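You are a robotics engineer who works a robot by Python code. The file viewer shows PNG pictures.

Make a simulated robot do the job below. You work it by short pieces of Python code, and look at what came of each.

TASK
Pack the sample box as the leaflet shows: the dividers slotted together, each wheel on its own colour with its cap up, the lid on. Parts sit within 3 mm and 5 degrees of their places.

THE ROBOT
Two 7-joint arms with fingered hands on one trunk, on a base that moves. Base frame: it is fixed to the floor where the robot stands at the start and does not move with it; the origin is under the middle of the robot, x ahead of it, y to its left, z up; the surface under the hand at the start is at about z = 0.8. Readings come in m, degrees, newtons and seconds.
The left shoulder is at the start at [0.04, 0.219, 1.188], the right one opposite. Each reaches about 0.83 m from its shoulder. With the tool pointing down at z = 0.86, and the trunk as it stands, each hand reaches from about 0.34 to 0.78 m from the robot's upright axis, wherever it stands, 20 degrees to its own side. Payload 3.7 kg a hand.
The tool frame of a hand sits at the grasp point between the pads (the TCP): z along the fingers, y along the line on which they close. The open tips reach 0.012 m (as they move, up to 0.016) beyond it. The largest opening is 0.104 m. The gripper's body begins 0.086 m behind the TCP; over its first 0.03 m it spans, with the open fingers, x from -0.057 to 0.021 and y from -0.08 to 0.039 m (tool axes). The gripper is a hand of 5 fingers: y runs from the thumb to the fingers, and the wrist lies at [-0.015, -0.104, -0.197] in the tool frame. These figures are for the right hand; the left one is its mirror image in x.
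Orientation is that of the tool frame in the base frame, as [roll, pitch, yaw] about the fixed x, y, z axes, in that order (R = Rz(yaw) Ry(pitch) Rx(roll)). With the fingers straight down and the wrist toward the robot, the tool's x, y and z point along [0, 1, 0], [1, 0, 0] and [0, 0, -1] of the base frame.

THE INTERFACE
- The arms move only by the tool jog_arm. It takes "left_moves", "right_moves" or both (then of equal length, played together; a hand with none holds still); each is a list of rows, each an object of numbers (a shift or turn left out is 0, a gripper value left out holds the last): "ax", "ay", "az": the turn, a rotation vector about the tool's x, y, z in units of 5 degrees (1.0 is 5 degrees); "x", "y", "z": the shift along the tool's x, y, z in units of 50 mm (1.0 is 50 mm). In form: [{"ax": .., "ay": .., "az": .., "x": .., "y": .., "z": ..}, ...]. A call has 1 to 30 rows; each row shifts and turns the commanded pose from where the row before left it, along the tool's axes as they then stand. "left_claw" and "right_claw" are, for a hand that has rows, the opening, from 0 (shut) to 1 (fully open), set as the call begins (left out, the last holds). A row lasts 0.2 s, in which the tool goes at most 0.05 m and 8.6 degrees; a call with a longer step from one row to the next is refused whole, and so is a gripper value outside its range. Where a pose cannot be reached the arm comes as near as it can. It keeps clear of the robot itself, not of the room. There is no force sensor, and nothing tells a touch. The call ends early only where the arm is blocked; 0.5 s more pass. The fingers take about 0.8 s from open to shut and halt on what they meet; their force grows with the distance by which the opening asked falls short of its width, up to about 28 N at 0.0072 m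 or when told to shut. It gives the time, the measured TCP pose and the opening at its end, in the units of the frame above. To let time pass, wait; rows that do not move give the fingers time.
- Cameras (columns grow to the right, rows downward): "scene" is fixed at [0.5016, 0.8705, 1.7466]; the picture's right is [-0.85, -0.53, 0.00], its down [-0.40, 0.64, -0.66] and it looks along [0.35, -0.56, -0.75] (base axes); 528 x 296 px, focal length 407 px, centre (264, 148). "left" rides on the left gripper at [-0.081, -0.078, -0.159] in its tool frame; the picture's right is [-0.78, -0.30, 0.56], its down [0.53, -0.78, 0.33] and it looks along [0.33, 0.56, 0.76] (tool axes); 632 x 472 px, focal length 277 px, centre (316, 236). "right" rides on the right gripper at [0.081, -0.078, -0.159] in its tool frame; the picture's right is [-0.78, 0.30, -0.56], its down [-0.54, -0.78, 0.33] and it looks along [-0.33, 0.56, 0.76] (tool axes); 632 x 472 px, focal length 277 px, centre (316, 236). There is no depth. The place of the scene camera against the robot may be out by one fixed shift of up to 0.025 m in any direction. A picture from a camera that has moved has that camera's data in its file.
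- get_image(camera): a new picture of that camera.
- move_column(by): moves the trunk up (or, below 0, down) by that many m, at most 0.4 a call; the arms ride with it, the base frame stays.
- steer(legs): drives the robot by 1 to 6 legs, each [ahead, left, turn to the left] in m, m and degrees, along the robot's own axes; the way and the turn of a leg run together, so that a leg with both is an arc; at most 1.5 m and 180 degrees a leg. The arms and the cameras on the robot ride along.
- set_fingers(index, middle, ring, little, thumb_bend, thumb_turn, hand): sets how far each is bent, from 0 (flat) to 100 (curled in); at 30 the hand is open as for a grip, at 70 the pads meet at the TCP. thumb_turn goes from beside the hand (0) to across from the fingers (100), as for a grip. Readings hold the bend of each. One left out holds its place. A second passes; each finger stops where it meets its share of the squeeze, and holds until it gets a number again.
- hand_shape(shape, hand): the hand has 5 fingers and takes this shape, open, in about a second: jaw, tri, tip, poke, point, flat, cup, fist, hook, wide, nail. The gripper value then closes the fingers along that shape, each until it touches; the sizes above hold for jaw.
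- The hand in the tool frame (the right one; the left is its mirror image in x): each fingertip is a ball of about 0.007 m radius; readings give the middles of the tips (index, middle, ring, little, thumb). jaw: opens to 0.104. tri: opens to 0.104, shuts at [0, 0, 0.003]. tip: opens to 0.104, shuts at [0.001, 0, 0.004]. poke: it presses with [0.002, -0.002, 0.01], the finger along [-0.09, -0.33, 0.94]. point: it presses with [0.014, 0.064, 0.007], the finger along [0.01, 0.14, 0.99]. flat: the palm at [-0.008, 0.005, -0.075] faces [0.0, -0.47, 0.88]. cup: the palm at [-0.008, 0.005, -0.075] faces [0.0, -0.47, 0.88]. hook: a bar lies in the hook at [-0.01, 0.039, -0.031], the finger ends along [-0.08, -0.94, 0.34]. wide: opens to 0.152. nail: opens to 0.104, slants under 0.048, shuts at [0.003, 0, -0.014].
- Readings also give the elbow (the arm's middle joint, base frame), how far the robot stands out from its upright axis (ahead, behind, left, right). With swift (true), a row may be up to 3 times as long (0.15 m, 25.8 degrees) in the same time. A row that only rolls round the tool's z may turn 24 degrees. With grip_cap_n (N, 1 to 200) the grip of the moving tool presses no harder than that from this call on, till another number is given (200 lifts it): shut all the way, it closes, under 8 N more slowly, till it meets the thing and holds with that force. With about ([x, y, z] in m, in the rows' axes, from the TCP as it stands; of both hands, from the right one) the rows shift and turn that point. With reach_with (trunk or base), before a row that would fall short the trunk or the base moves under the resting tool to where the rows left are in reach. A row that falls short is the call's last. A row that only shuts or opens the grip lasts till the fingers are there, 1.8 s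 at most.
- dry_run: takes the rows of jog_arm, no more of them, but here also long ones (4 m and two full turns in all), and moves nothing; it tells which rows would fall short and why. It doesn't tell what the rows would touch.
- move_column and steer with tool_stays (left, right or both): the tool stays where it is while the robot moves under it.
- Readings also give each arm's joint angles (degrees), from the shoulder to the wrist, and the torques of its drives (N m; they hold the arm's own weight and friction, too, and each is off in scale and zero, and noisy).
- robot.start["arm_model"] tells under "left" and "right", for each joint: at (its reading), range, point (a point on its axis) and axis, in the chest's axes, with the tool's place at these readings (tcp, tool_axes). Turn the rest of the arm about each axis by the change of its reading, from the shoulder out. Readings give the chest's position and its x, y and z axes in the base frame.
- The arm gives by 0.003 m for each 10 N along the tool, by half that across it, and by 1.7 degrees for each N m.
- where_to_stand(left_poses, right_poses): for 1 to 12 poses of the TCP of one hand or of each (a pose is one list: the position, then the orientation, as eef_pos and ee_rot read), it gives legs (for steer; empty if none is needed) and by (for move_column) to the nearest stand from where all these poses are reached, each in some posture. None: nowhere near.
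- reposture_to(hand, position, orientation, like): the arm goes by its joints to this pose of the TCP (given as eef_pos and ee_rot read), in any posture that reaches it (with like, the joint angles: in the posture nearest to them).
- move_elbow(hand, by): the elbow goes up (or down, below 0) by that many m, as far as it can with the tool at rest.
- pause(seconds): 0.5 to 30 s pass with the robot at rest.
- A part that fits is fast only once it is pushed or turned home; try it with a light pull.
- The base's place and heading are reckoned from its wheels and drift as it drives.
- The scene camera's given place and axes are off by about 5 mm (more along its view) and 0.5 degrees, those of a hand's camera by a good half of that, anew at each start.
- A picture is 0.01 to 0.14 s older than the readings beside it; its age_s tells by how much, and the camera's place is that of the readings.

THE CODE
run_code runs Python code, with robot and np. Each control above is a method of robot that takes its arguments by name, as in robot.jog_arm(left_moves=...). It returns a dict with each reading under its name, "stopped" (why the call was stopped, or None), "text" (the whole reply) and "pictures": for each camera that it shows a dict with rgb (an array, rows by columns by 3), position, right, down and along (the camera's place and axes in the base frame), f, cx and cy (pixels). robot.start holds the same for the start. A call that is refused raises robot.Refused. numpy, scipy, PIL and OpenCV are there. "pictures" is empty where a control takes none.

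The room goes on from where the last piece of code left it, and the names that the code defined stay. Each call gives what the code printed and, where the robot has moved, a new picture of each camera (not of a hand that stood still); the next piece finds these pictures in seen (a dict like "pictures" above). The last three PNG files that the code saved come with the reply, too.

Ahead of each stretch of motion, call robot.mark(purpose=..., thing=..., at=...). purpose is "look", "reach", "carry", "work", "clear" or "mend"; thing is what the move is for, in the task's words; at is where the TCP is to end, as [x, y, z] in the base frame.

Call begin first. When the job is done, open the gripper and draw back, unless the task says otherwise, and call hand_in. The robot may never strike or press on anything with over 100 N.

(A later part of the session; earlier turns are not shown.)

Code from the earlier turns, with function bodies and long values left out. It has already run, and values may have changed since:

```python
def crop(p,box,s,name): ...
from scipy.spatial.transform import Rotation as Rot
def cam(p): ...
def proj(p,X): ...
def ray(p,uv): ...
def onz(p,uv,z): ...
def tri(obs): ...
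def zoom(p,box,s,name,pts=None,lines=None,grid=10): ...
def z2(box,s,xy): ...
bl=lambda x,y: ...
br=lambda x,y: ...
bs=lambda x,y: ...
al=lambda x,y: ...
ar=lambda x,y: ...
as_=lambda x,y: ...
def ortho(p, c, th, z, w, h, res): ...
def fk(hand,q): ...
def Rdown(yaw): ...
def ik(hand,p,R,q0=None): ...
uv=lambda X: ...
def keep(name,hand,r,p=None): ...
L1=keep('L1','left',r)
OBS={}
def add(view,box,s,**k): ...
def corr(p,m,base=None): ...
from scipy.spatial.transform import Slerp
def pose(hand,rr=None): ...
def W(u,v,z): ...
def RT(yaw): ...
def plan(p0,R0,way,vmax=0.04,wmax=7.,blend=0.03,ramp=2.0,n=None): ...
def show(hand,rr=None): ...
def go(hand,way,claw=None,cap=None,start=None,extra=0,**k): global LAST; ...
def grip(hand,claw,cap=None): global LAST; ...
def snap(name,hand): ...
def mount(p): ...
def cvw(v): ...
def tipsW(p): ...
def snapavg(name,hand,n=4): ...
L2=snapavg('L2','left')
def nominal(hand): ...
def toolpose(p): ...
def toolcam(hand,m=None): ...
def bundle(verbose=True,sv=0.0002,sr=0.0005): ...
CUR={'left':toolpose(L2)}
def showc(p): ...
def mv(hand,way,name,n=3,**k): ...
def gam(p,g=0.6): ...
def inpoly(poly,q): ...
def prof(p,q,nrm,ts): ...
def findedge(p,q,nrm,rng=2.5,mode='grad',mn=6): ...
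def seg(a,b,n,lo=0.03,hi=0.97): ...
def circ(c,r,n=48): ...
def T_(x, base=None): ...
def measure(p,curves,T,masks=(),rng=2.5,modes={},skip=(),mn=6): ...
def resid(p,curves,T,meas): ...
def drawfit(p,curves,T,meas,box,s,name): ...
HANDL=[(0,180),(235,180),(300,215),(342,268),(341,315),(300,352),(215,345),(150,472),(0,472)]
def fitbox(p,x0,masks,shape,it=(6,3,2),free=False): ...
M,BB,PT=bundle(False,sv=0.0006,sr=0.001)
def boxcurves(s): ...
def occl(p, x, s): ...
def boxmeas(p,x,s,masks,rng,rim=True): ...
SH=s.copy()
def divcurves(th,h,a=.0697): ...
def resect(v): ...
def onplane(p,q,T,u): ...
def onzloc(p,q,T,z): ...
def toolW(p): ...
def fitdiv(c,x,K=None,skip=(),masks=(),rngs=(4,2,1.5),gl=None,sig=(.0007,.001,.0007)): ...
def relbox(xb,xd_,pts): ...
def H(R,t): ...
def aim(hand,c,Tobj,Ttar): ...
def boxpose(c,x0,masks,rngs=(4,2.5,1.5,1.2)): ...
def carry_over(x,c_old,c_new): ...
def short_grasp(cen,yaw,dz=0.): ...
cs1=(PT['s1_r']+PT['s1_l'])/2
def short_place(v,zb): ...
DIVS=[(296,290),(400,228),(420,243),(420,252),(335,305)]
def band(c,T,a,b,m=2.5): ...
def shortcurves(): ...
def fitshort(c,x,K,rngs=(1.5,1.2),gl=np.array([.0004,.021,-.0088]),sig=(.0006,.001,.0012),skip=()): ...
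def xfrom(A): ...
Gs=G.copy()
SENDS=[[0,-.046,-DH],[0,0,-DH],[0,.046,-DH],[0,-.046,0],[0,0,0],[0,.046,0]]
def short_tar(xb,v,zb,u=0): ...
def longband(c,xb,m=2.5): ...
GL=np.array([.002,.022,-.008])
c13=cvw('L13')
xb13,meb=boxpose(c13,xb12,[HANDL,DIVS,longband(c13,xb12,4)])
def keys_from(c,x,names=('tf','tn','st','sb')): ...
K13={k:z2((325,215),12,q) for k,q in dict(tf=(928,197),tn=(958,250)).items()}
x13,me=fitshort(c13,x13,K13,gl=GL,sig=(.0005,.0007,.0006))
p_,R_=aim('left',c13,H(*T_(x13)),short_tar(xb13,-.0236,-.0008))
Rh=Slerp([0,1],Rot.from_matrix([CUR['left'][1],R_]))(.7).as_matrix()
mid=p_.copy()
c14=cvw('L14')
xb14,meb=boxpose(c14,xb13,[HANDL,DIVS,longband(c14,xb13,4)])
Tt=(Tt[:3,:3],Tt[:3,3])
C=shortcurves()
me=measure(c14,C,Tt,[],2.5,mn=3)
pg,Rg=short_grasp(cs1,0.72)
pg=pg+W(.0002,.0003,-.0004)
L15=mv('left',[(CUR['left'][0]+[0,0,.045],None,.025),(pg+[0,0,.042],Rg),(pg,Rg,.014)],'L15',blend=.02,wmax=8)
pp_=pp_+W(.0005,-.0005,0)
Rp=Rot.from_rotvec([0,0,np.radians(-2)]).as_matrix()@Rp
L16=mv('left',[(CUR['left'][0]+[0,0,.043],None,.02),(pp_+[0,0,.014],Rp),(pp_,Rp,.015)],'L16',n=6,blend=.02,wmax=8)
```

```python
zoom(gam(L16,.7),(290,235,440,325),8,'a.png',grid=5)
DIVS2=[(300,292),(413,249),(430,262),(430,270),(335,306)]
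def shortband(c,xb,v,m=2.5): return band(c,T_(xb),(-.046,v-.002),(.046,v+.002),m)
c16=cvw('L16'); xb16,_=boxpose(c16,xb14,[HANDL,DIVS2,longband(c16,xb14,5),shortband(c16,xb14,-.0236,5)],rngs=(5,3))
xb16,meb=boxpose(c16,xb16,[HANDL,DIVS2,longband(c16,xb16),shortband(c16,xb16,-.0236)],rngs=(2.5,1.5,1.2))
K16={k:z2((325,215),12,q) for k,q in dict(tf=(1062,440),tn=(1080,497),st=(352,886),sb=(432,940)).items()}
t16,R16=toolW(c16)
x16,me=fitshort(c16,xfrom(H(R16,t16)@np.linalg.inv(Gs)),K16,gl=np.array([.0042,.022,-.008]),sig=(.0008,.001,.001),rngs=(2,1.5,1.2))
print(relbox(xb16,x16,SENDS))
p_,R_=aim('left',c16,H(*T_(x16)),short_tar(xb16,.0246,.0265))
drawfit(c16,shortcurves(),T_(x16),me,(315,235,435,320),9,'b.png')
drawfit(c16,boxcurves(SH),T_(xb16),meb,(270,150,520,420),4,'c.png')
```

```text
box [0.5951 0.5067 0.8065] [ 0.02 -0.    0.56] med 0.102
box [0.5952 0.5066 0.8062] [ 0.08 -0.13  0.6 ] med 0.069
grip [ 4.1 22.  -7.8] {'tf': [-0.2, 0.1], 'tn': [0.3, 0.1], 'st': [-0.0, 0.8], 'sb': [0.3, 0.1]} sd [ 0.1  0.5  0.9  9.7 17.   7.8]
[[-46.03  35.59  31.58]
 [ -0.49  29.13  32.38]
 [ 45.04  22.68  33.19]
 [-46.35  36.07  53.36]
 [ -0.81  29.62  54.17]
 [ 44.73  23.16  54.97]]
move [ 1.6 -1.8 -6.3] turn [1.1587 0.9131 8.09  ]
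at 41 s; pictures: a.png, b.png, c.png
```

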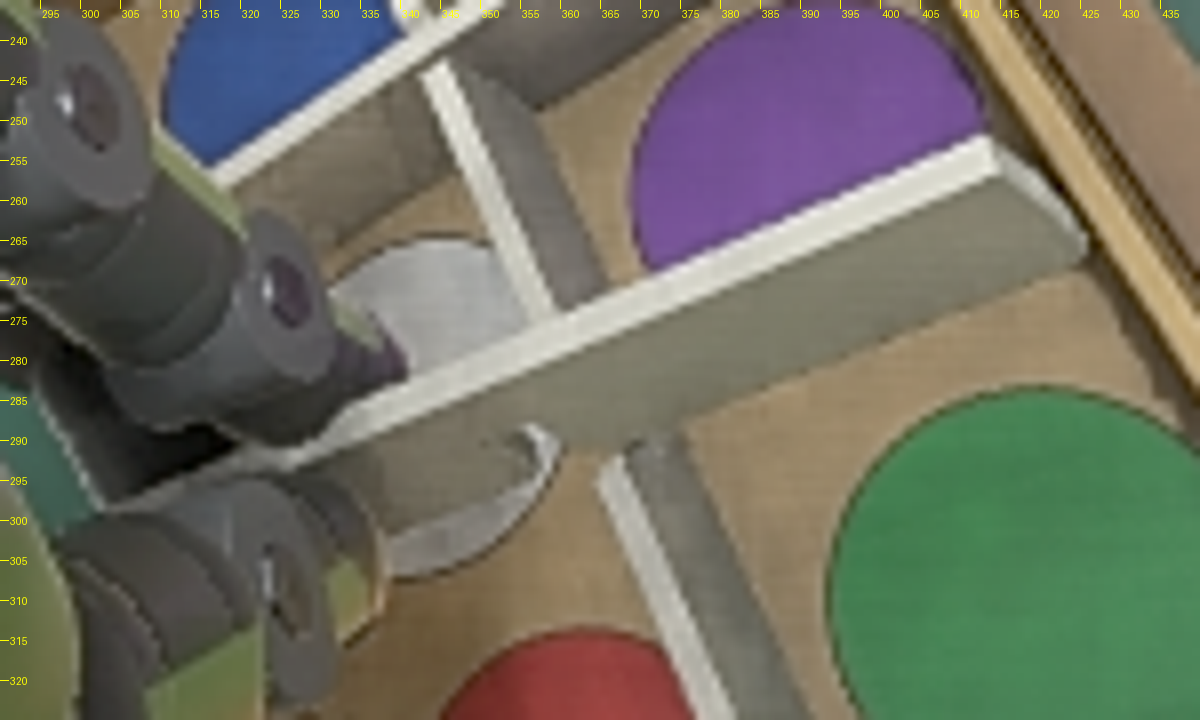

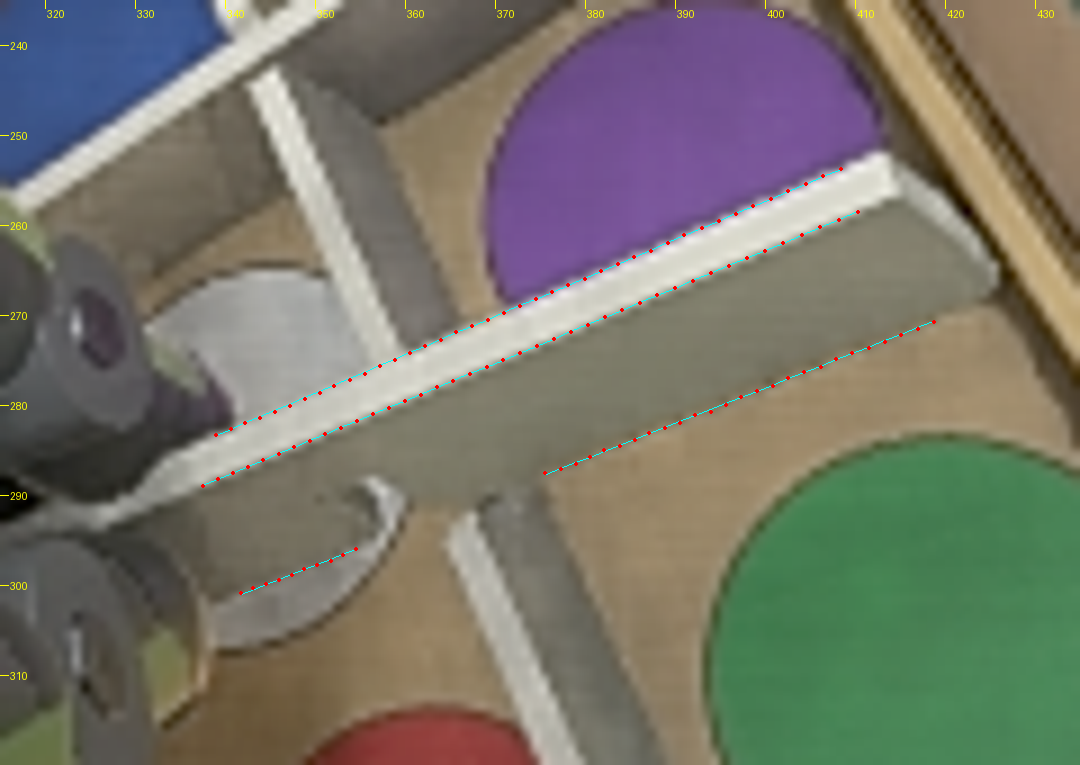

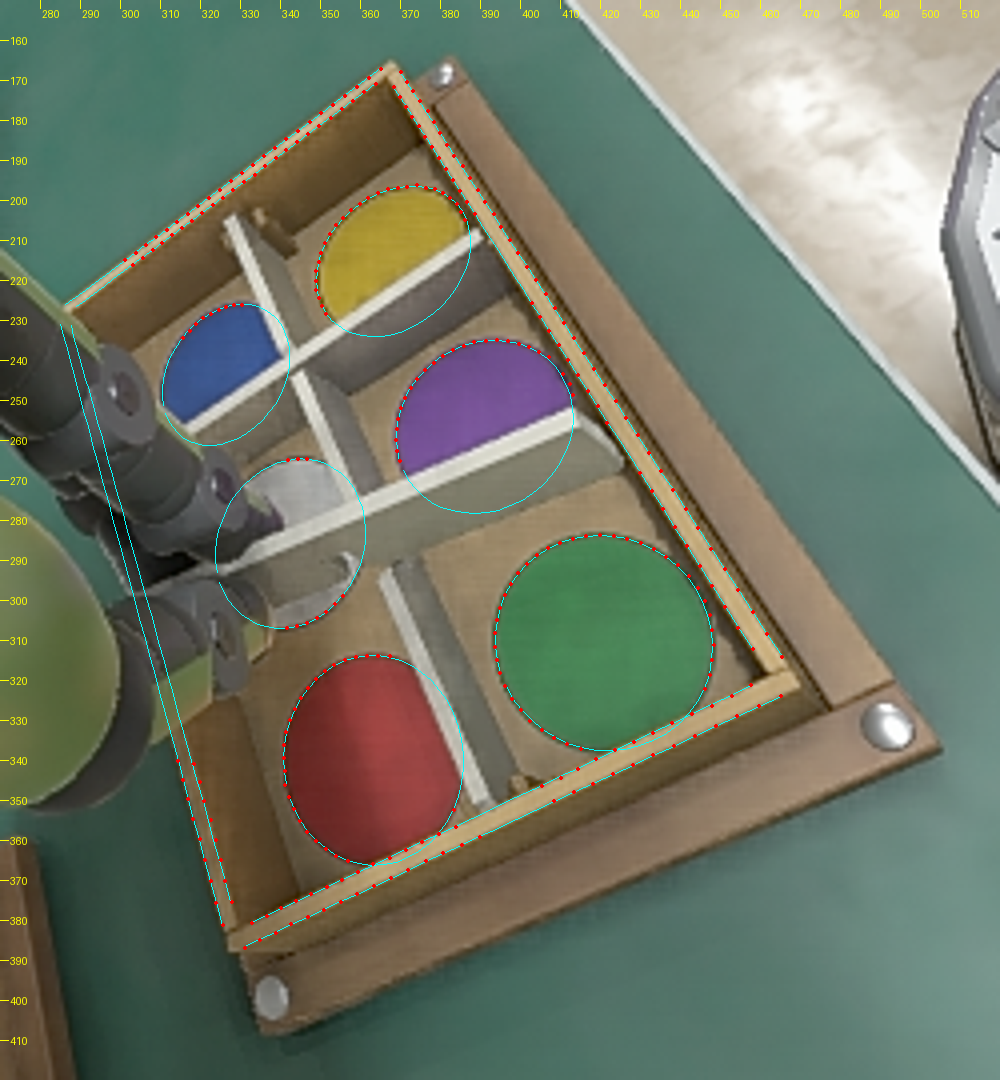

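```python
L17=mv('left',[(p_,R_)],'L17',n=6,vmax=0.01)
c17=cvw('L17'); xb17,meb=boxpose(c17,xb16,[HANDL,DIVS2,longband(c17,xb16,4),shortband(c17,xb16,-.0236,4)])
GL2=np.array([.0042,.022,-.008])
x17,me=fitshort(c17,carry_over(x16,c16,c17),K16,gl=GL2,rngs=(2.5,1.5,1.2))
print(relbox(xb17,x17,SENDS))
zoom(gam(c17,.7),(335,235,435,315),12,'a.png',grid=5,pts=list(K16.values()))
```

```text
left t 41.8 uvz [0.6177 0.5272 0.8494] yaw -81.74 zaxis [-0.014  -0.0496 -0.9987] gap 0.0 stopped None chest [0.2733, 0.313, 1.1892]
  tips [[-0.0083, 0.0019, 0.0036], [0.0092, 0.0054, 0.0028], [0.0245, -0.0037, -0.0654], [0.0372, -0.0052, -0.0706], [0.0001, -0.0099, 0.0025]] bend [69.0, 71.0, 100.0, 100.0, 68.0, 100.0]
  q [62.8, 44.1, -76.6, 87.7, 101.8, -55.6, -51.2] tau [16.48, 2.0, 5.57, 1.9, 0.92, 0.63, 0.01]
  cmd [0.6183 0.526  0.8512] cam-cmd [-2.4  1.5 -0.1] read-cmd [-0.7  1.2 -1.8] rot cam-cmd [ 0.06  0.05 -0.1 ]
box [0.5936 0.506  0.8075] [0.01 0.01 0.88] med 0.078
grip [ 4.1 21.3 -7.1] {'tf': [-0.2, -0.3], 'tn': [0.3, -0.6], 'st': [-0.1, 1.1], 'sb': [-0.3, 0.8]} sd [ 0.2  0.5  1.1 14.7 20.8 11.1]
[[-44.07  23.56  22.63]
 [  1.87  24.82  24.62]
 [ 47.81  26.08  26.61]
 [-45.    23.06  44.39]
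 [  0.94  24.32  46.39]
 [ 46.88  25.58  48.38]]
at 42 s; pictures: scene, left, a.png
```

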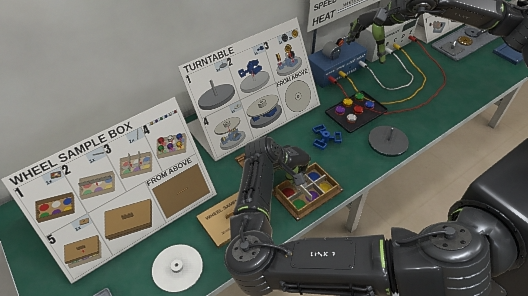

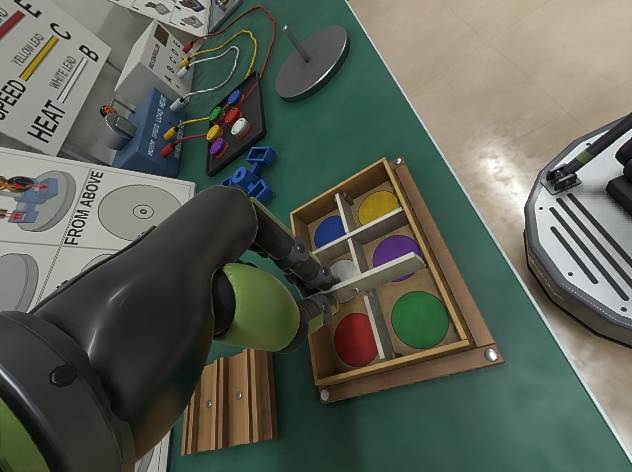

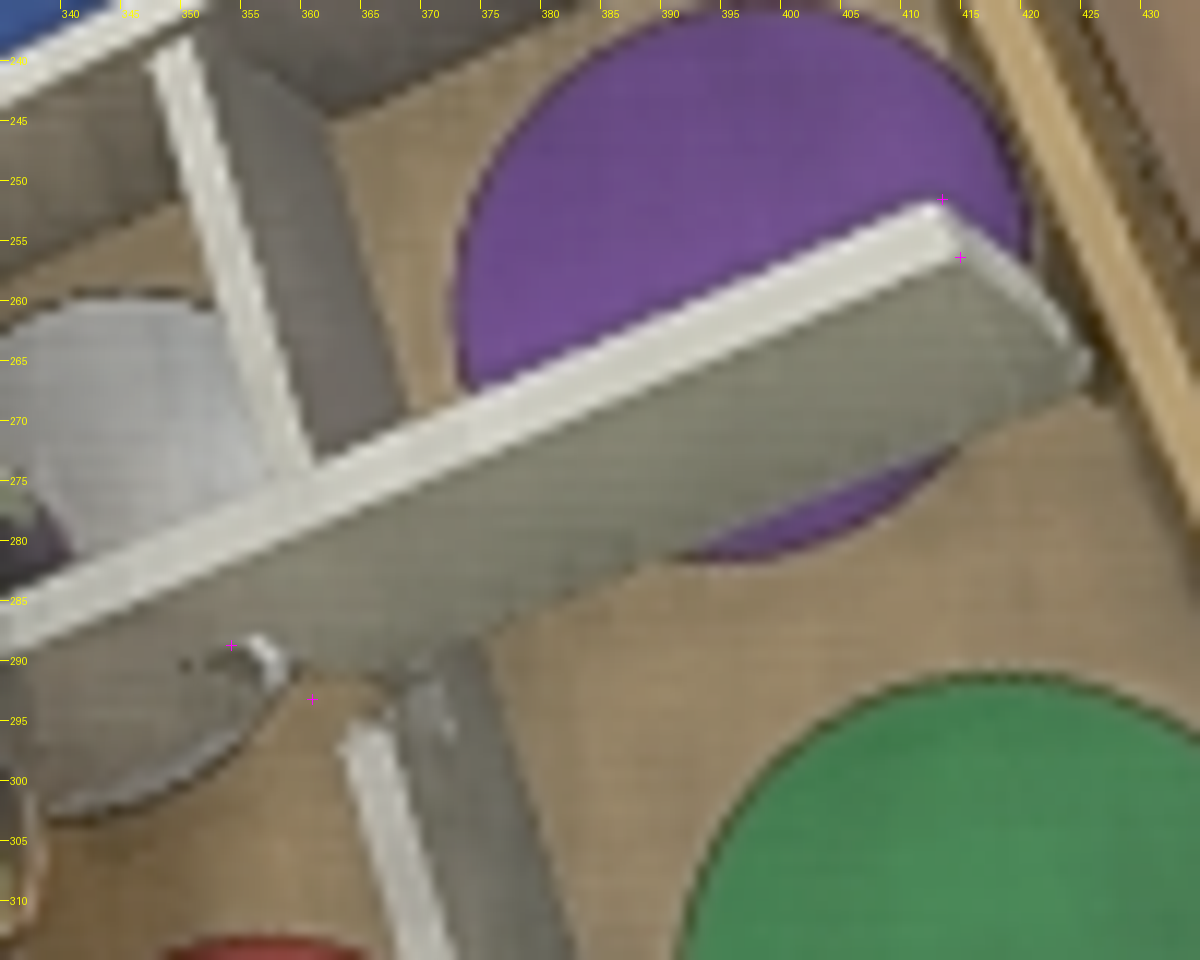

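```python
x17c=carry_over(x16,c16,c17); print(relbox(xb17,x17c,SENDS))
C=shortcurves(); me=measure(c17,C,T_(x17c),[],1.5,mn=3)
for k in me: print(k,np.round(resid(c17,C,T_(x17c),{k:me[k]})[::2],1))
me=measure(c16,C,T_(x16),[],1.5,mn=3)
for k in me: print(k,np.round(resid(c16,C,T_(x16),{k:me[k]})[::2],1))
```

```text
[[-45.29  25.    26.01]
 [  0.71  25.08  26.14]
 [ 46.71  25.16  26.27]
 [-45.35  24.9   47.8 ]
 [  0.65  24.98  47.93]
 [ 46.65  25.06  48.06]]
tf [-0.2 -0.   0.1  0.1  0.1  0.3  0.2 -0.1 -0.1 -0.2 -0.2 -0.2 -0.2 -0.2
 -0.2 -0.2 -0.2 -0.2 -0.3 -0.3]
tn [-0.1 -0.2 -0.1 -0.1 -0.2 -0.2 -0.2 -0.2 -0.2 -0.1 -0.2 -0.2 -0.2 -0.2
 -0.2 -0.2 -0.2 -0.2 -0.3 -0.3]
b1 [-0.4  0.2  0.1 -0.  -0.2  1.  -0.3 -0.3 -0.3 -0.2  1.3 -0. ]
b2 [1.5 1. ]
tf [-0.1 -0.   0.2  0.1  0.1  0.1  0.1  0.  -0.1  0.1  0.   0.   0.  -0.
  0.1 -0.1  0.  -0.1 -0.  -0.1]
tn [ 0.  -0.  -0.   0.  -0.1  0.  -0.   0.  -0.  -0.  -0.  -0.  -0.   0.
 -0.  -0.  -0.  -0.  -0.  -0. ]
b1 [-0.2  0.1 -0.1  0.1  0.  -0.1  0.1  0.  -0.1  0.1 -0.1  0.1  0.1]
b2 [-0.2 -0.   0.   0.1 -0. ]
at 42 s; pictures: none, as the robot has not moved
```

```python
p_,R_=aim('left',c17,H(*T_(x17c)),short_tar(xb17,.0246,.0125))
L18=mv('left',[(p_,CUR['left'][1])],'L18',n=6,vmax=0.007)
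c18=cvw('L18'); xb18,meb=boxpose(c18,xb17,[HANDL,DIVS2,longband(c18,xb17,4),shortband(c18,xb17,-.0236,4)])
x18=carry_over(x16,c16,c18); print(relbox(xb18,x18,SENDS))
me=measure(c18,C,T_(x18),[],2.5,mn=3)
for k in me: print(k,np.round(resid(c18,C,T_(x18),{k:me[k]})[::2],1))
zoom(gam(c18,.7),(335,235,435,315),12,'a.png',grid=5,pts=list(K16.values()))
```

```text
move [ -0.7  -0.5 -13.7] turn [-0.2681  0.1555 -0.1014]
left t 42.8 uvz [0.6183 0.5268 0.8364] yaw -81.74 zaxis [-0.014  -0.0496 -0.9987] gap 0.0 stopped None chest [0.2733, 0.3131, 1.1892]
  tips [[-0.0083, 0.0019, 0.0036], [0.0092, 0.0054, 0.0028], [0.0245, -0.0037, -0.0654], [0.0372, -0.0052, -0.0706], [0.0001, -0.0099, 0.0025]] bend [69.0, 71.0, 100.0, 100.0, 68.0, 100.0]
  q [61.3, 43.5, -76.7, 86.5, 101.4, -54.6, -52.5] tau [16.16, 1.55, 5.32, 2.03, 0.76, 0.56, 0.05]
  cmd [0.6177 0.5255 0.8376] cam-cmd [0.7 1.9 0.9] read-cmd [ 0.6  1.3 -1.2] rot cam-cmd [-0.   -0.07 -0.09]
box [0.5966 0.5067 0.8082] [ 0.11 -0.18  0.6 ] med 0.081
[[-45.9   24.04  12.57]
 [  0.1   24.35  12.64]
 [ 46.1   24.67  12.71]
 [-45.93  24.    34.36]
 [  0.07  24.31  34.43]
 [ 46.07  24.63  34.5 ]]
tf [-0.3 -0.3 -0.3 -0.4 -0.4 -0.4 -0.6 -0.5 -0.5 -0.7 -0.7 -0.8 -0.8 -0.8
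 -0.8 -0.8 -0.9 -1.  -0.9 -1. ]
tn [-0.4 -0.5 -0.4 -0.5 -0.5 -0.6 -0.6 -0.6 -0.6 -0.7 -0.7 -0.8 -0.8 -0.8
 -0.9 -0.9 -0.9 -0.9 -0.9 -1. ]
b1 [-0.3 -0.5 -0.4 -0.6 -0.6 -0.4 -0.6 -0.7 -0.8 -0.8 -0.7 -0.8 -0.8]
b2 [-0.4 -0.4 -1.1  0.1 -0.3]
at 43 s; pictures: scene, left, a.png
```

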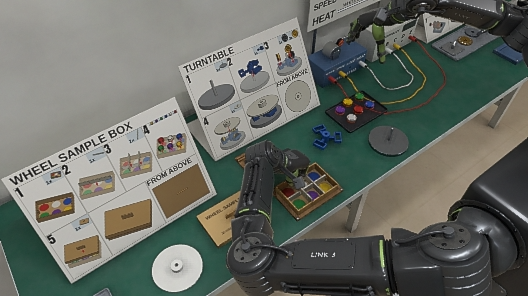

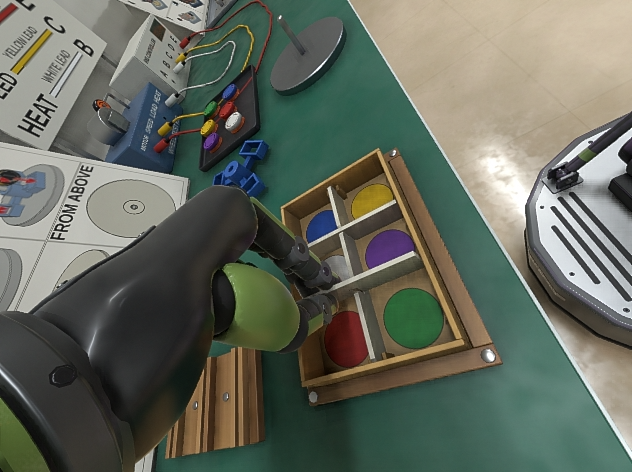

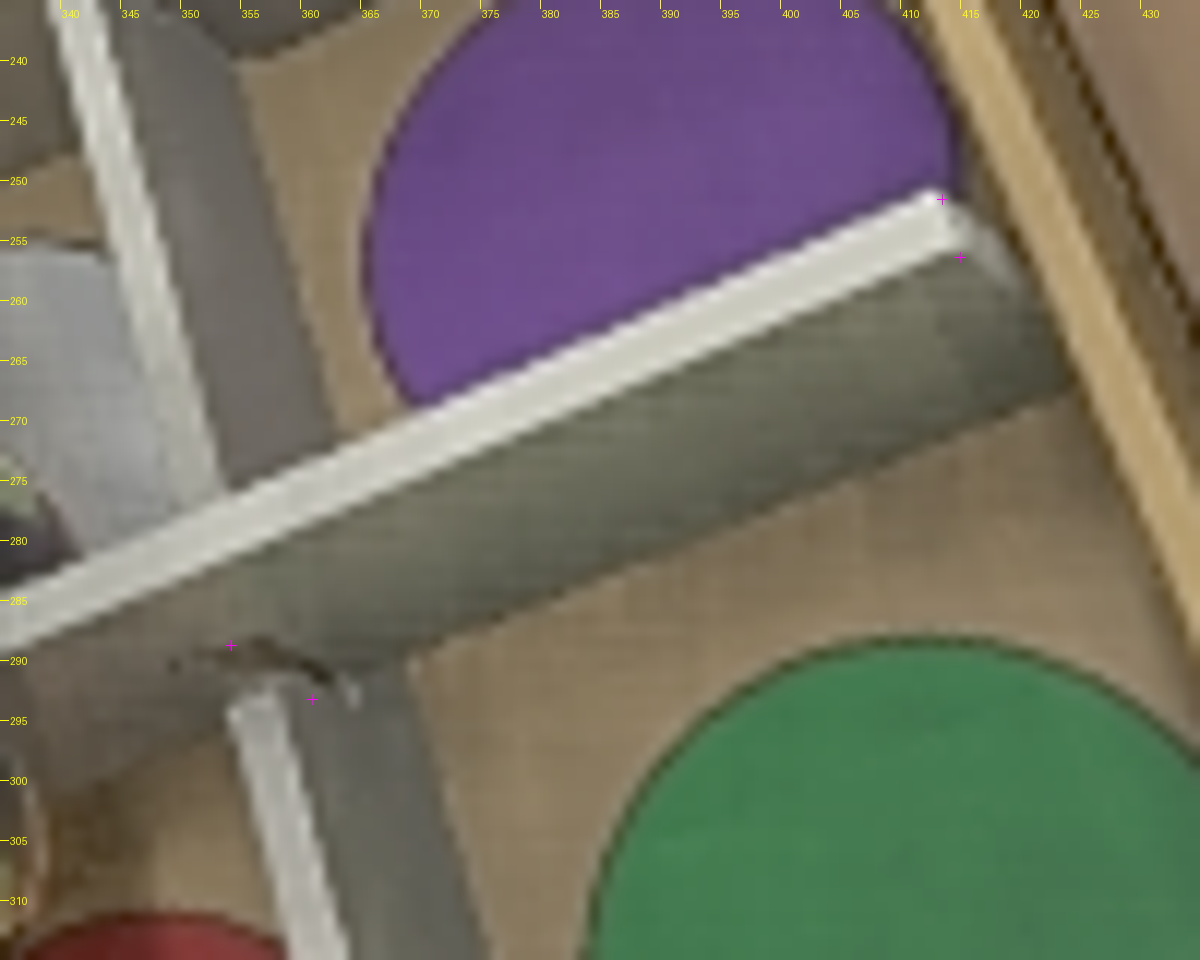

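```python
p_=CUR['left'][0]+W(-.0001,.0003,-.0134); R_=Rot.from_rotvec([0,0,np.radians(-.7)]).as_matrix()@CUR['left'][1]
L19=mv('left',[(p_,R_)],'L19',n=6,vmax=0.005,ramp=1.5)
c19=cvw('L19'); xb19,meb=boxpose(c19,xb18,[HANDL,DIVS2,longband(c19,xb18,4),shortband(c19,xb18,-.0236,4)])
Tt=short_tar(xb19,.0246,0); Tt=(Tt[:3,:3],Tt[:3,3]); me=measure(c19,C,Tt,[],2.5,mn=3)
for k in me: print(k,np.round(resid(c19,C,Tt,{k:me[k]})[::3],1))
drawfit(c19,C,Tt,me,(315,225,435,320),9,'a.png')
```

```text
left t 44.0 uvz [0.6177 0.5269 0.8243] yaw -82.34 zaxis [-0.016  -0.0514 -0.9985] gap 0.0 stopped None chest [0.2732, 0.3131, 1.1892]
  tips [[-0.0079, 0.0031, 0.0036], [0.0092, 0.0054, 0.0028], [0.0245, -0.0037, -0.0654], [0.0372, -0.0052, -0.0706], [0.0001, -0.0099, 0.0025]] bend [69.0, 71.0, 100.0, 100.0, 68.0, 100.0]
  q [60.1, 42.7, -76.6, 84.8, 101.6, -54.3, -54.7] tau [16.16, 1.76, 5.07, 1.34, 0.74, 0.42, -0.08]
  cmd [0.6176 0.5258 0.8242] cam-cmd [-0.3  2.3  0.4] read-cmd [0.1 1.1 0.1] rot cam-cmd [-0.    0.03  0.  ]
box [0.5958 0.5076 0.806 ] [ 0.18 -0.14  0.57] med 0.075
tf [-1.8 -2. ]
tn [-1.7 -1.8 -1.8 -1.8 -1.8 -1.9 -2.  -2.  -2.  -2.1 -2.2 -2.2 -2.2 -2.3]
b1 [-1.7 -1.7 -1.7 -1.8 -1.8 -1.8 -1.8 -1.8 -1.8]
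b2 [-1.1 -1.2 -1.5]
at 44 s; pictures: scene, left, a.png
```

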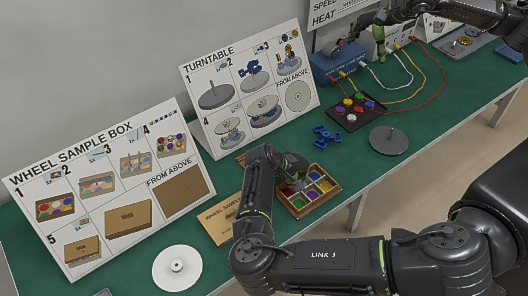

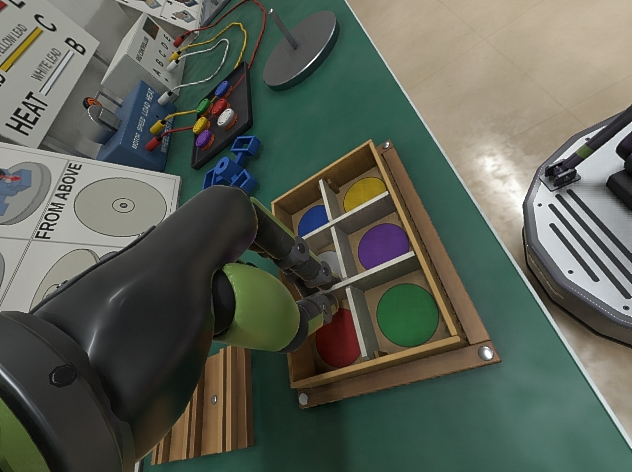

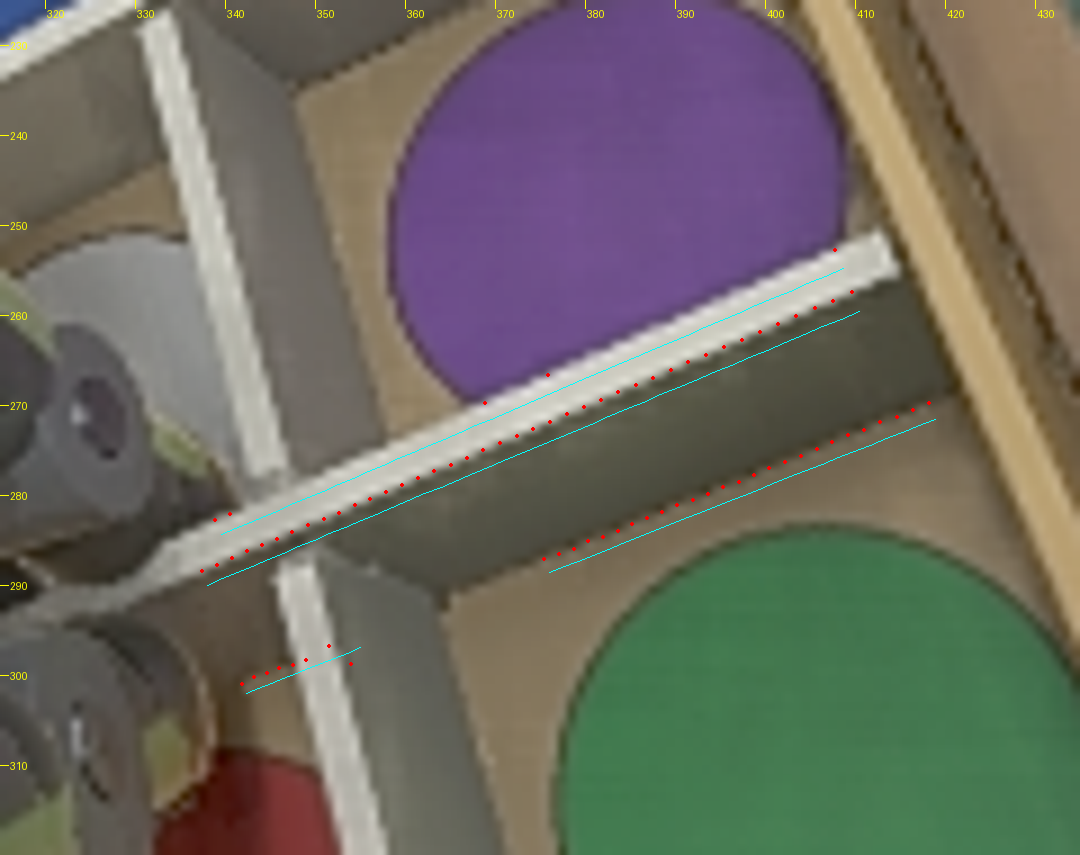

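```python
x19=carry_over(x16,c16,c19); print(relbox(xb19,x19,SENDS))
me=measure(c19,C,T_(x19),[],2.5,mn=3)
for k in me: print(k,np.round(resid(c19,C,T_(x19),{k:me[k]})[::3],1))
Tb=T_(xb19)
zoom(gam(c19,.7),(330,268,375,305),24,'a.png',grid=5)
zoom(gam(c19,.7),(310,210,355,247),24,'b.png',grid=5)
zoom(gam(c19,.7),(350,335,395,372),24,'c.png',grid=5)
```

```text
[[-46.24  24.4    0.91]
 [ -0.24  24.25   0.94]
 [ 45.76  24.09   0.97]
 [-46.25  24.39  22.7 ]
 [ -0.25  24.23  22.73]
 [ 45.75  24.08  22.76]]
tf [-0.6 -0.5 -0.7 -0.6 -0.7 -0.9 -0.8 -1.  -1.  -1.  -1.1 -1.2 -1.2]
tn [-0.5 -0.6 -0.6 -0.6 -0.7 -0.8 -0.8 -0.8 -0.9 -1.  -1.1 -1.1 -1.2 -1.3]
b1 [-0.7 -0.7 -0.7 -0.8 -0.8 -0.9 -0.9 -0.9 -1. ]
b2 [-0.  -0.2  1.2]
at 44 s; pictures: a.png, b.png, c.png
```

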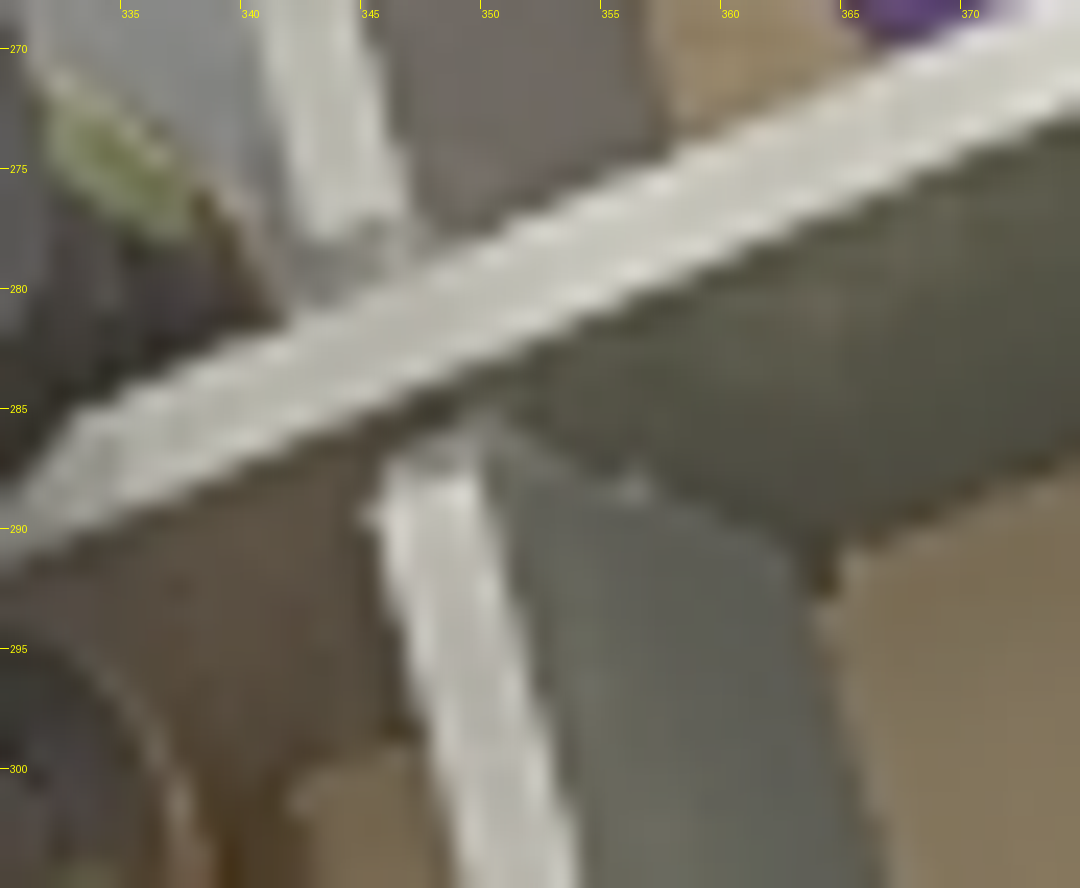

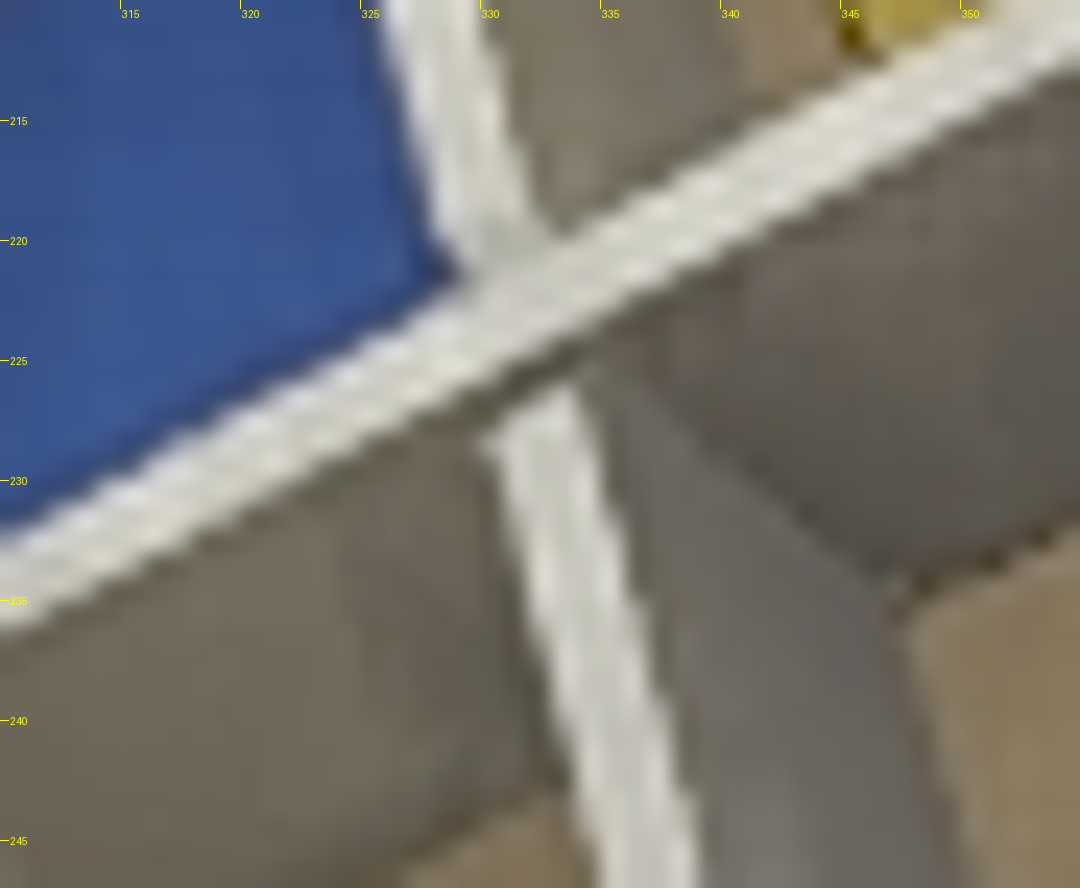

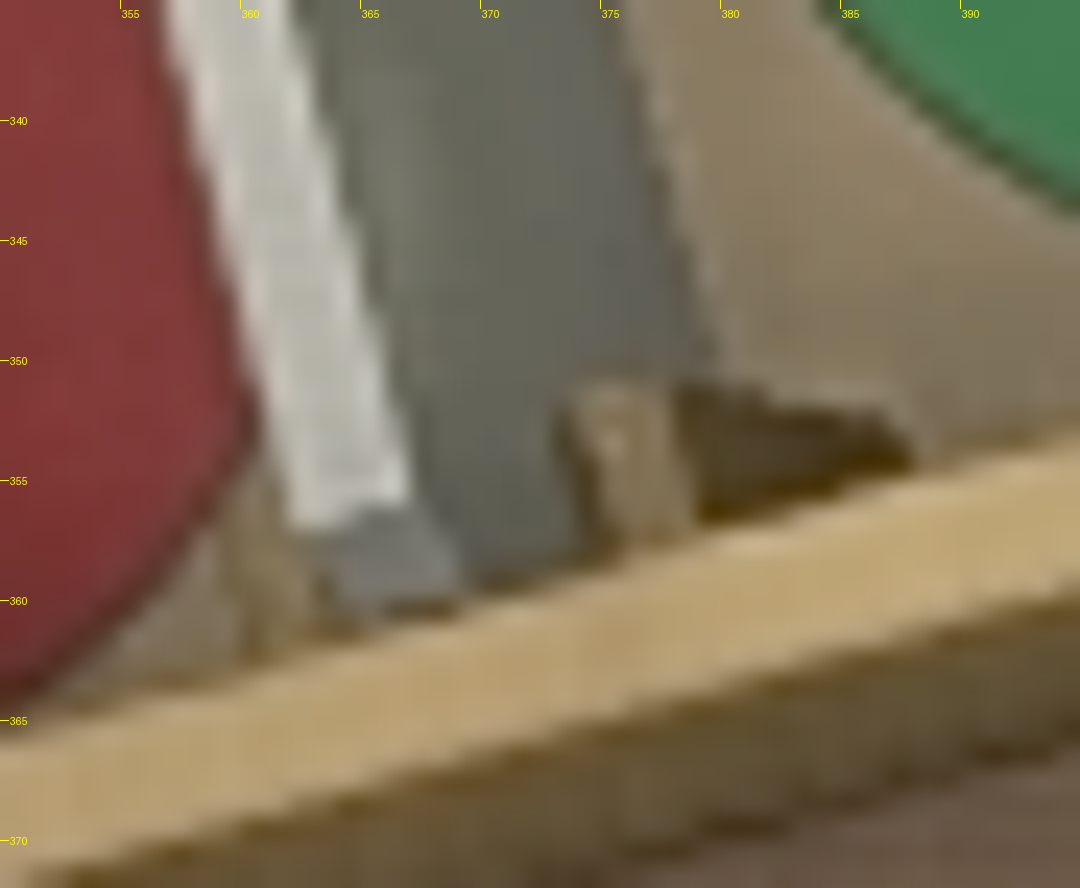

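```python
robot.mark(purpose='work',thing='second short divider',at=(CUR['left'][0]+[0,0,-.002]).tolist())
L20=mv('left',[(CUR['left'][0]+[0,0,-.002],None)],'L20',n=4,vmax=0.005)
c20=cvw('L20'); xb20,meb=boxpose(c20,xb19,[HANDL,DIVS2,longband(c20,xb19,4),shortband(c20,xb19,-.0236,4)])
print(relbox(xb20,carry_over(x16,c16,c20),SENDS))
Tt=short_tar(xb20,.0246,0); Tt=(Tt[:3,:3],Tt[:3,3]); me=measure(c20,C,Tt,[],2.5,mn=3)
for k in me: print(k,np.round(resid(c20,C,Tt,{k:me[k]})[::3],1))
zoom(gam(L2,.5),(200,170,370,390),5,'a.png')
zoom(gam(L1,.5),(200,170,390,420),4,'b.png')
```

```text
left t 44.3 uvz [0.6177 0.5267 0.8239] yaw -82.34 zaxis [-0.0145 -0.0495 -0.9987] gap 0.0 stopped None chest [0.2728, 0.3132, 1.1893]
  tips [[-0.0079, 0.0031, 0.0036], [0.0092, 0.0054, 0.0028], [0.0245, -0.0037, -0.0654], [0.0372, -0.0052, -0.0706], [0.0001, -0.0099, 0.0025]] bend [69.0, 71.0, 100.0, 100.0, 68.0, 100.0]
  q [60.0, 42.6, -76.6, 84.7, 101.6, -54.2, -54.8] tau [13.61, 1.47, 3.64, 0.83, 0.25, 0.3, -0.11]
  cmd [0.6176 0.5258 0.8222] cam-cmd [0.2 1.9 0.6] read-cmd [0.1 0.8 1.7] rot cam-cmd [-0.03 -0.06  0.06]
box [0.5962 0.5071 0.8056] [ 0.2  -0.14  0.57] med 0.086
[[-46.07  24.54  -0.49]
 [ -0.07  24.43  -0.4 ]
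 [ 45.93  24.32  -0.31]
 [-46.11  24.54  21.3 ]
 [ -0.11  24.43  21.39]
 [ 45.89  24.33  21.48]]
tf [-0.7 -0.7 -0.8 -0.8 -0.8 -0.8 -0.9 -1.1 -1.  -1.  -1.1 -1.2 -1.2]
tn [-0.8 -0.8 -0.9 -0.9 -0.9 -0.9 -1.  -1.  -1.1 -1.1 -1.1 -1.1 -1.2 -1.3]
b1 [-0.8 -0.8 -0.8 -0.8 -0.8 -0.8 -0.8 -0.8 -0.8]
b2 [-0.9 -0.6  2.5]
at 44 s; pictures: scene, a.png, b.png
```

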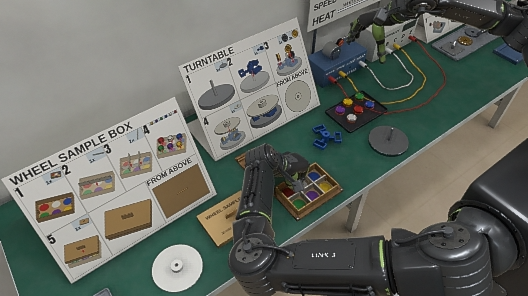

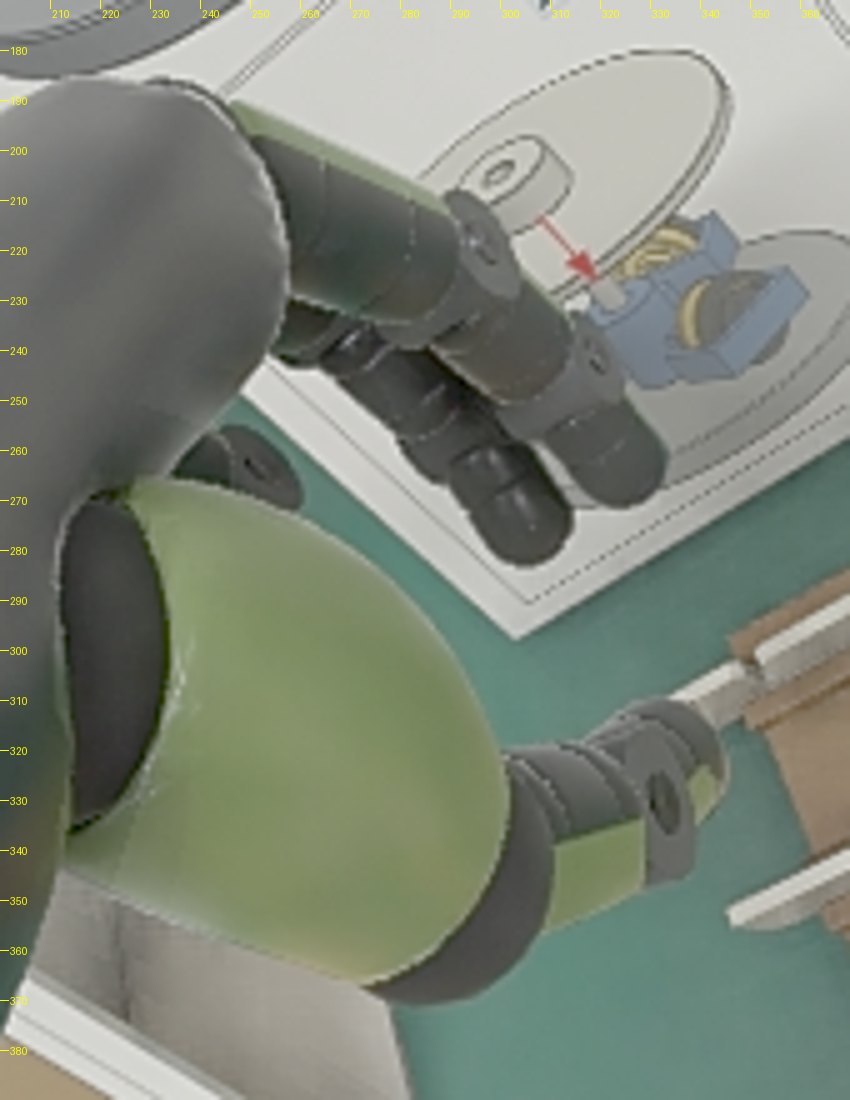

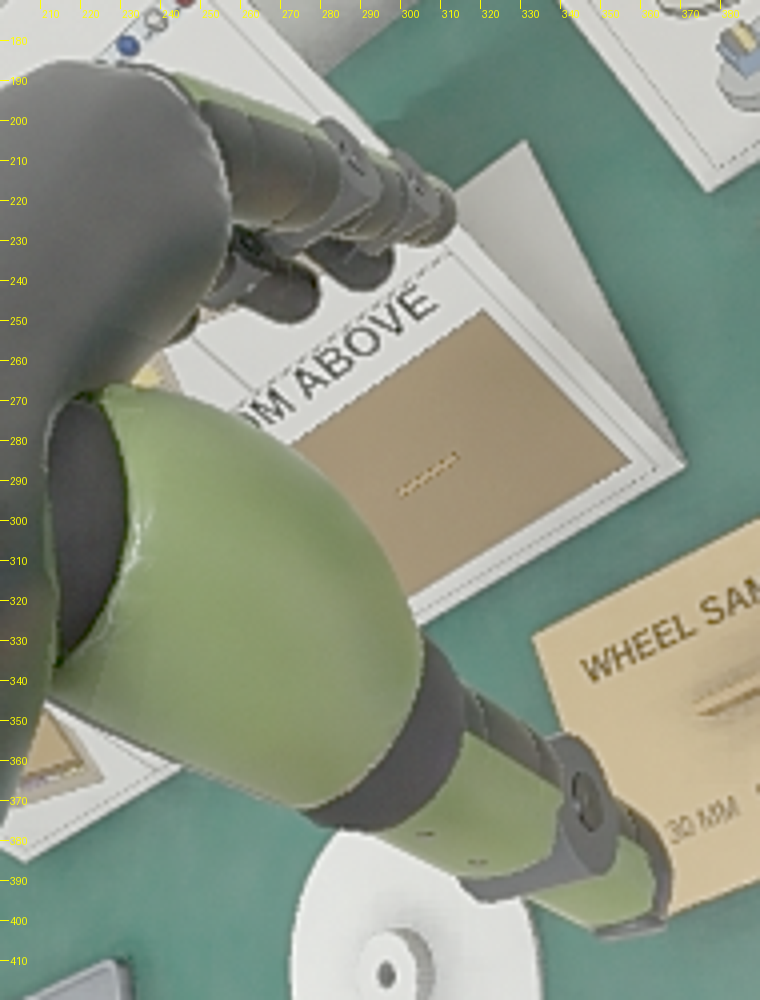

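```python
tc=toolcam('left')
def onx(q,x):
    c,d=ray(tc,q); return np.round((c+d*(x-c[0])/d[0])*1000,1)
for nm,q,xs_ in [('L2 DIP',z2((200,170),5,(597,358)),(-.0155,-.0175)),('L2 PIP',z2((200,170),5,(479,242)),(-.016,-.018)),('L2 thumb IP',z2((200,170),5,(663,800)),(-.008,-.010,-.012)),
   ('L2 thumb IP outer',z2((200,170),5,(670,880)),(-.008,-.010)),('L2 thumb tip outer',z2((200,170),5,(727,770)),(-.005,)),
   ('L1 thumb IP',z2((200,170),4,(587,800)),(-.008,-.010,-.012)),('L1 DIP',z2((200,170),4,(420,185)),(-.0135,))]:
    print(nm,[onx(q,x).tolist() for x in xs_])
print(L2['tips']*1000)
# wheel size
M,BB,PT=bundle(False,sv=0.0006,sr=0.001)
print(M)
for n in PT:
    if n.startswith('w_') or n.startswith('lid') or n.startswith('rim'): print(n,uv(PT[n]),{v:np.round(proj(cvw(v),PT[n])-q,1).tolist() for v,q in OBS[n].items()})
def wheel_lines(c,zs=(0,-.007,-.014),r=.015): 
    return [np.r_[circ(c+[0,0,z],r,36)[0],circ(c+[0,0,z],r,36)[0][:1]] for z in zs]
zoom(gam(cvw('L11'),.7),(190,120,260,195),14,'a.png',lines=sum([wheel_lines(PT['w_'+k],zs=(0,-.014)) for k in('white','blue','yellow')],[]))
zoom(gam(cvw('L0'),.7),(525,0,632,85),10,'b.png',lines=sum([wheel_lines(PT['w_'+k],zs=(0,-.014)) for k in('white','red','purple')],[]))
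```

```text
L2 DIP [[-15.5, 30.2, -5.7], [-17.5, 27.0, -10.3]]
L2 PIP [[-16.0, 39.7, -29.5], [-18.0, 36.2, -33.4]]
L2 thumb IP [[-8.0, -32.1, -15.8], [-10.0, -33.3, -19.6], [-12.0, -34.5, -23.4]]
L2 thumb IP outer [[-8.0, -41.3, -20.2], [-10.0, -42.2, -23.9]]
L2 thumb tip outer [[-5.0, -24.8, 9.8]]
L1 thumb IP [[-8.0, -53.7, -15.2], [-10.0, -54.3, -19.0], [-12.0, -54.9, -22.9]]
L1 DIP [[-13.5, 54.2, -9.3]]
[[ -9.3  19.8   4.6]
 [  9.1  20.3   3.5]
 [ 25.1  -7.1 -53.6]
 [ 36.6  -8.3 -61.8]
 [ -0.2 -21.1   3.3]]
{'left': array([ 0.0010971 , -0.00155575,  0.00453954, -0.0020318 ,  0.00622234,
       -0.00069334]), 'right': array([-0.00134085, -0.00113788, -0.00390421,  0.00319341,  0.00118995,
        0.00549483]), 'scene': array([ 0.01041761,  0.00350917, -0.01383912,  0.00231987,  0.00226072,
        0.00013879])}
rim_blue [0.6465 0.4313 0.8314] {'L0': [0.2, 0.4], 'R0': [-0.1, 0.8], 'S0': [0.2, 0.4], 'R1': [-0.9, -0.6], 'L5': [0.4, -0.4]}
rim_red [0.6452 0.5788 0.8319] {'L0': [-0.5, 0.4], 'S0': [-0.6, -0.0], 'L1': [-0.2, -1.8], 'L9': [0.6, 2.2]}
rim_green [0.5459 0.5765 0.8322] {'L0': [-0.4, 0.5], 'S0': [0.3, 0.0], 'L1': [-0.3, -2.4], 'L5': [0.7, -0.1]}
rim_yel [0.5468 0.4312 0.8311] {'L0': [-0.2, 0.9], 'S0': [0.0, 0.3], 'L5': [0.6, -0.6], 'L11': [1.3, -1.3]}
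lid_c [0.6995 0.6471 0.8185] {'L0': [0.3, 0.2], 'S0': [-0.0, 0.2], 'L1': [0.2, -1.4], 'L2': [0.2, 0.2]}
w_purple [0.7806 0.2073 0.817 ] {'L0': [-0.5, 1.0], 'R0': [0.1, 0.2], 'S0': [-0.1, 0.0], 'R1': [-0.1, -0.2]}
w_white [0.7298 0.2029 0.8178] {'L0': [-0.7, 1.0], 'R0': [0.4, 0.2], 'S0': [-0.1, 0.2], 'R1': [-0.1, -0.2], 'L11': [0.6, -0.8]}
w_yellow [0.7931 0.1604 0.8171] {'L0': [-0.7, 1.1], 'R0': [0.3, 0.2], 'S0': [-0.0, 0.1], 'R1': [-0.1, -0.1], 'L11': [0.6, -0.6]}
w_red [0.7459 0.157  0.8175] {'L0': [-0.7, 1.1], 'R0': [0.1, 0.3], 'S0': [-0.1, -0.2], 'R1': [-0.2, -0.2], 'L11': [0.5, -0.6]}
w_green [0.7898 0.1082 0.8173] {'R0': [0.4, 0.3], 'S0': [0.0, -0.0], 'R1': [-0.5, -0.2], 'L11': [0.4, -0.5]}
w_blue [0.7404 0.1088 0.8169] {'R0': [0.0, 0.3], 'S0': [0.2, -0.0], 'R1': [-0.2, -0.0], 'L11': [0.2, -0.2]}
lid_d [0.5922 0.6464 0.8193] {'L1': [-0.1, -1.7], 'S0': [0.2, 0.0]}
lid_b [0.6974 0.8027 0.8207] {'L1': [0.2, -1.4], 'S0': [-0.1, -0.0]}
at 44 s; pictures: a.png, b.png
```

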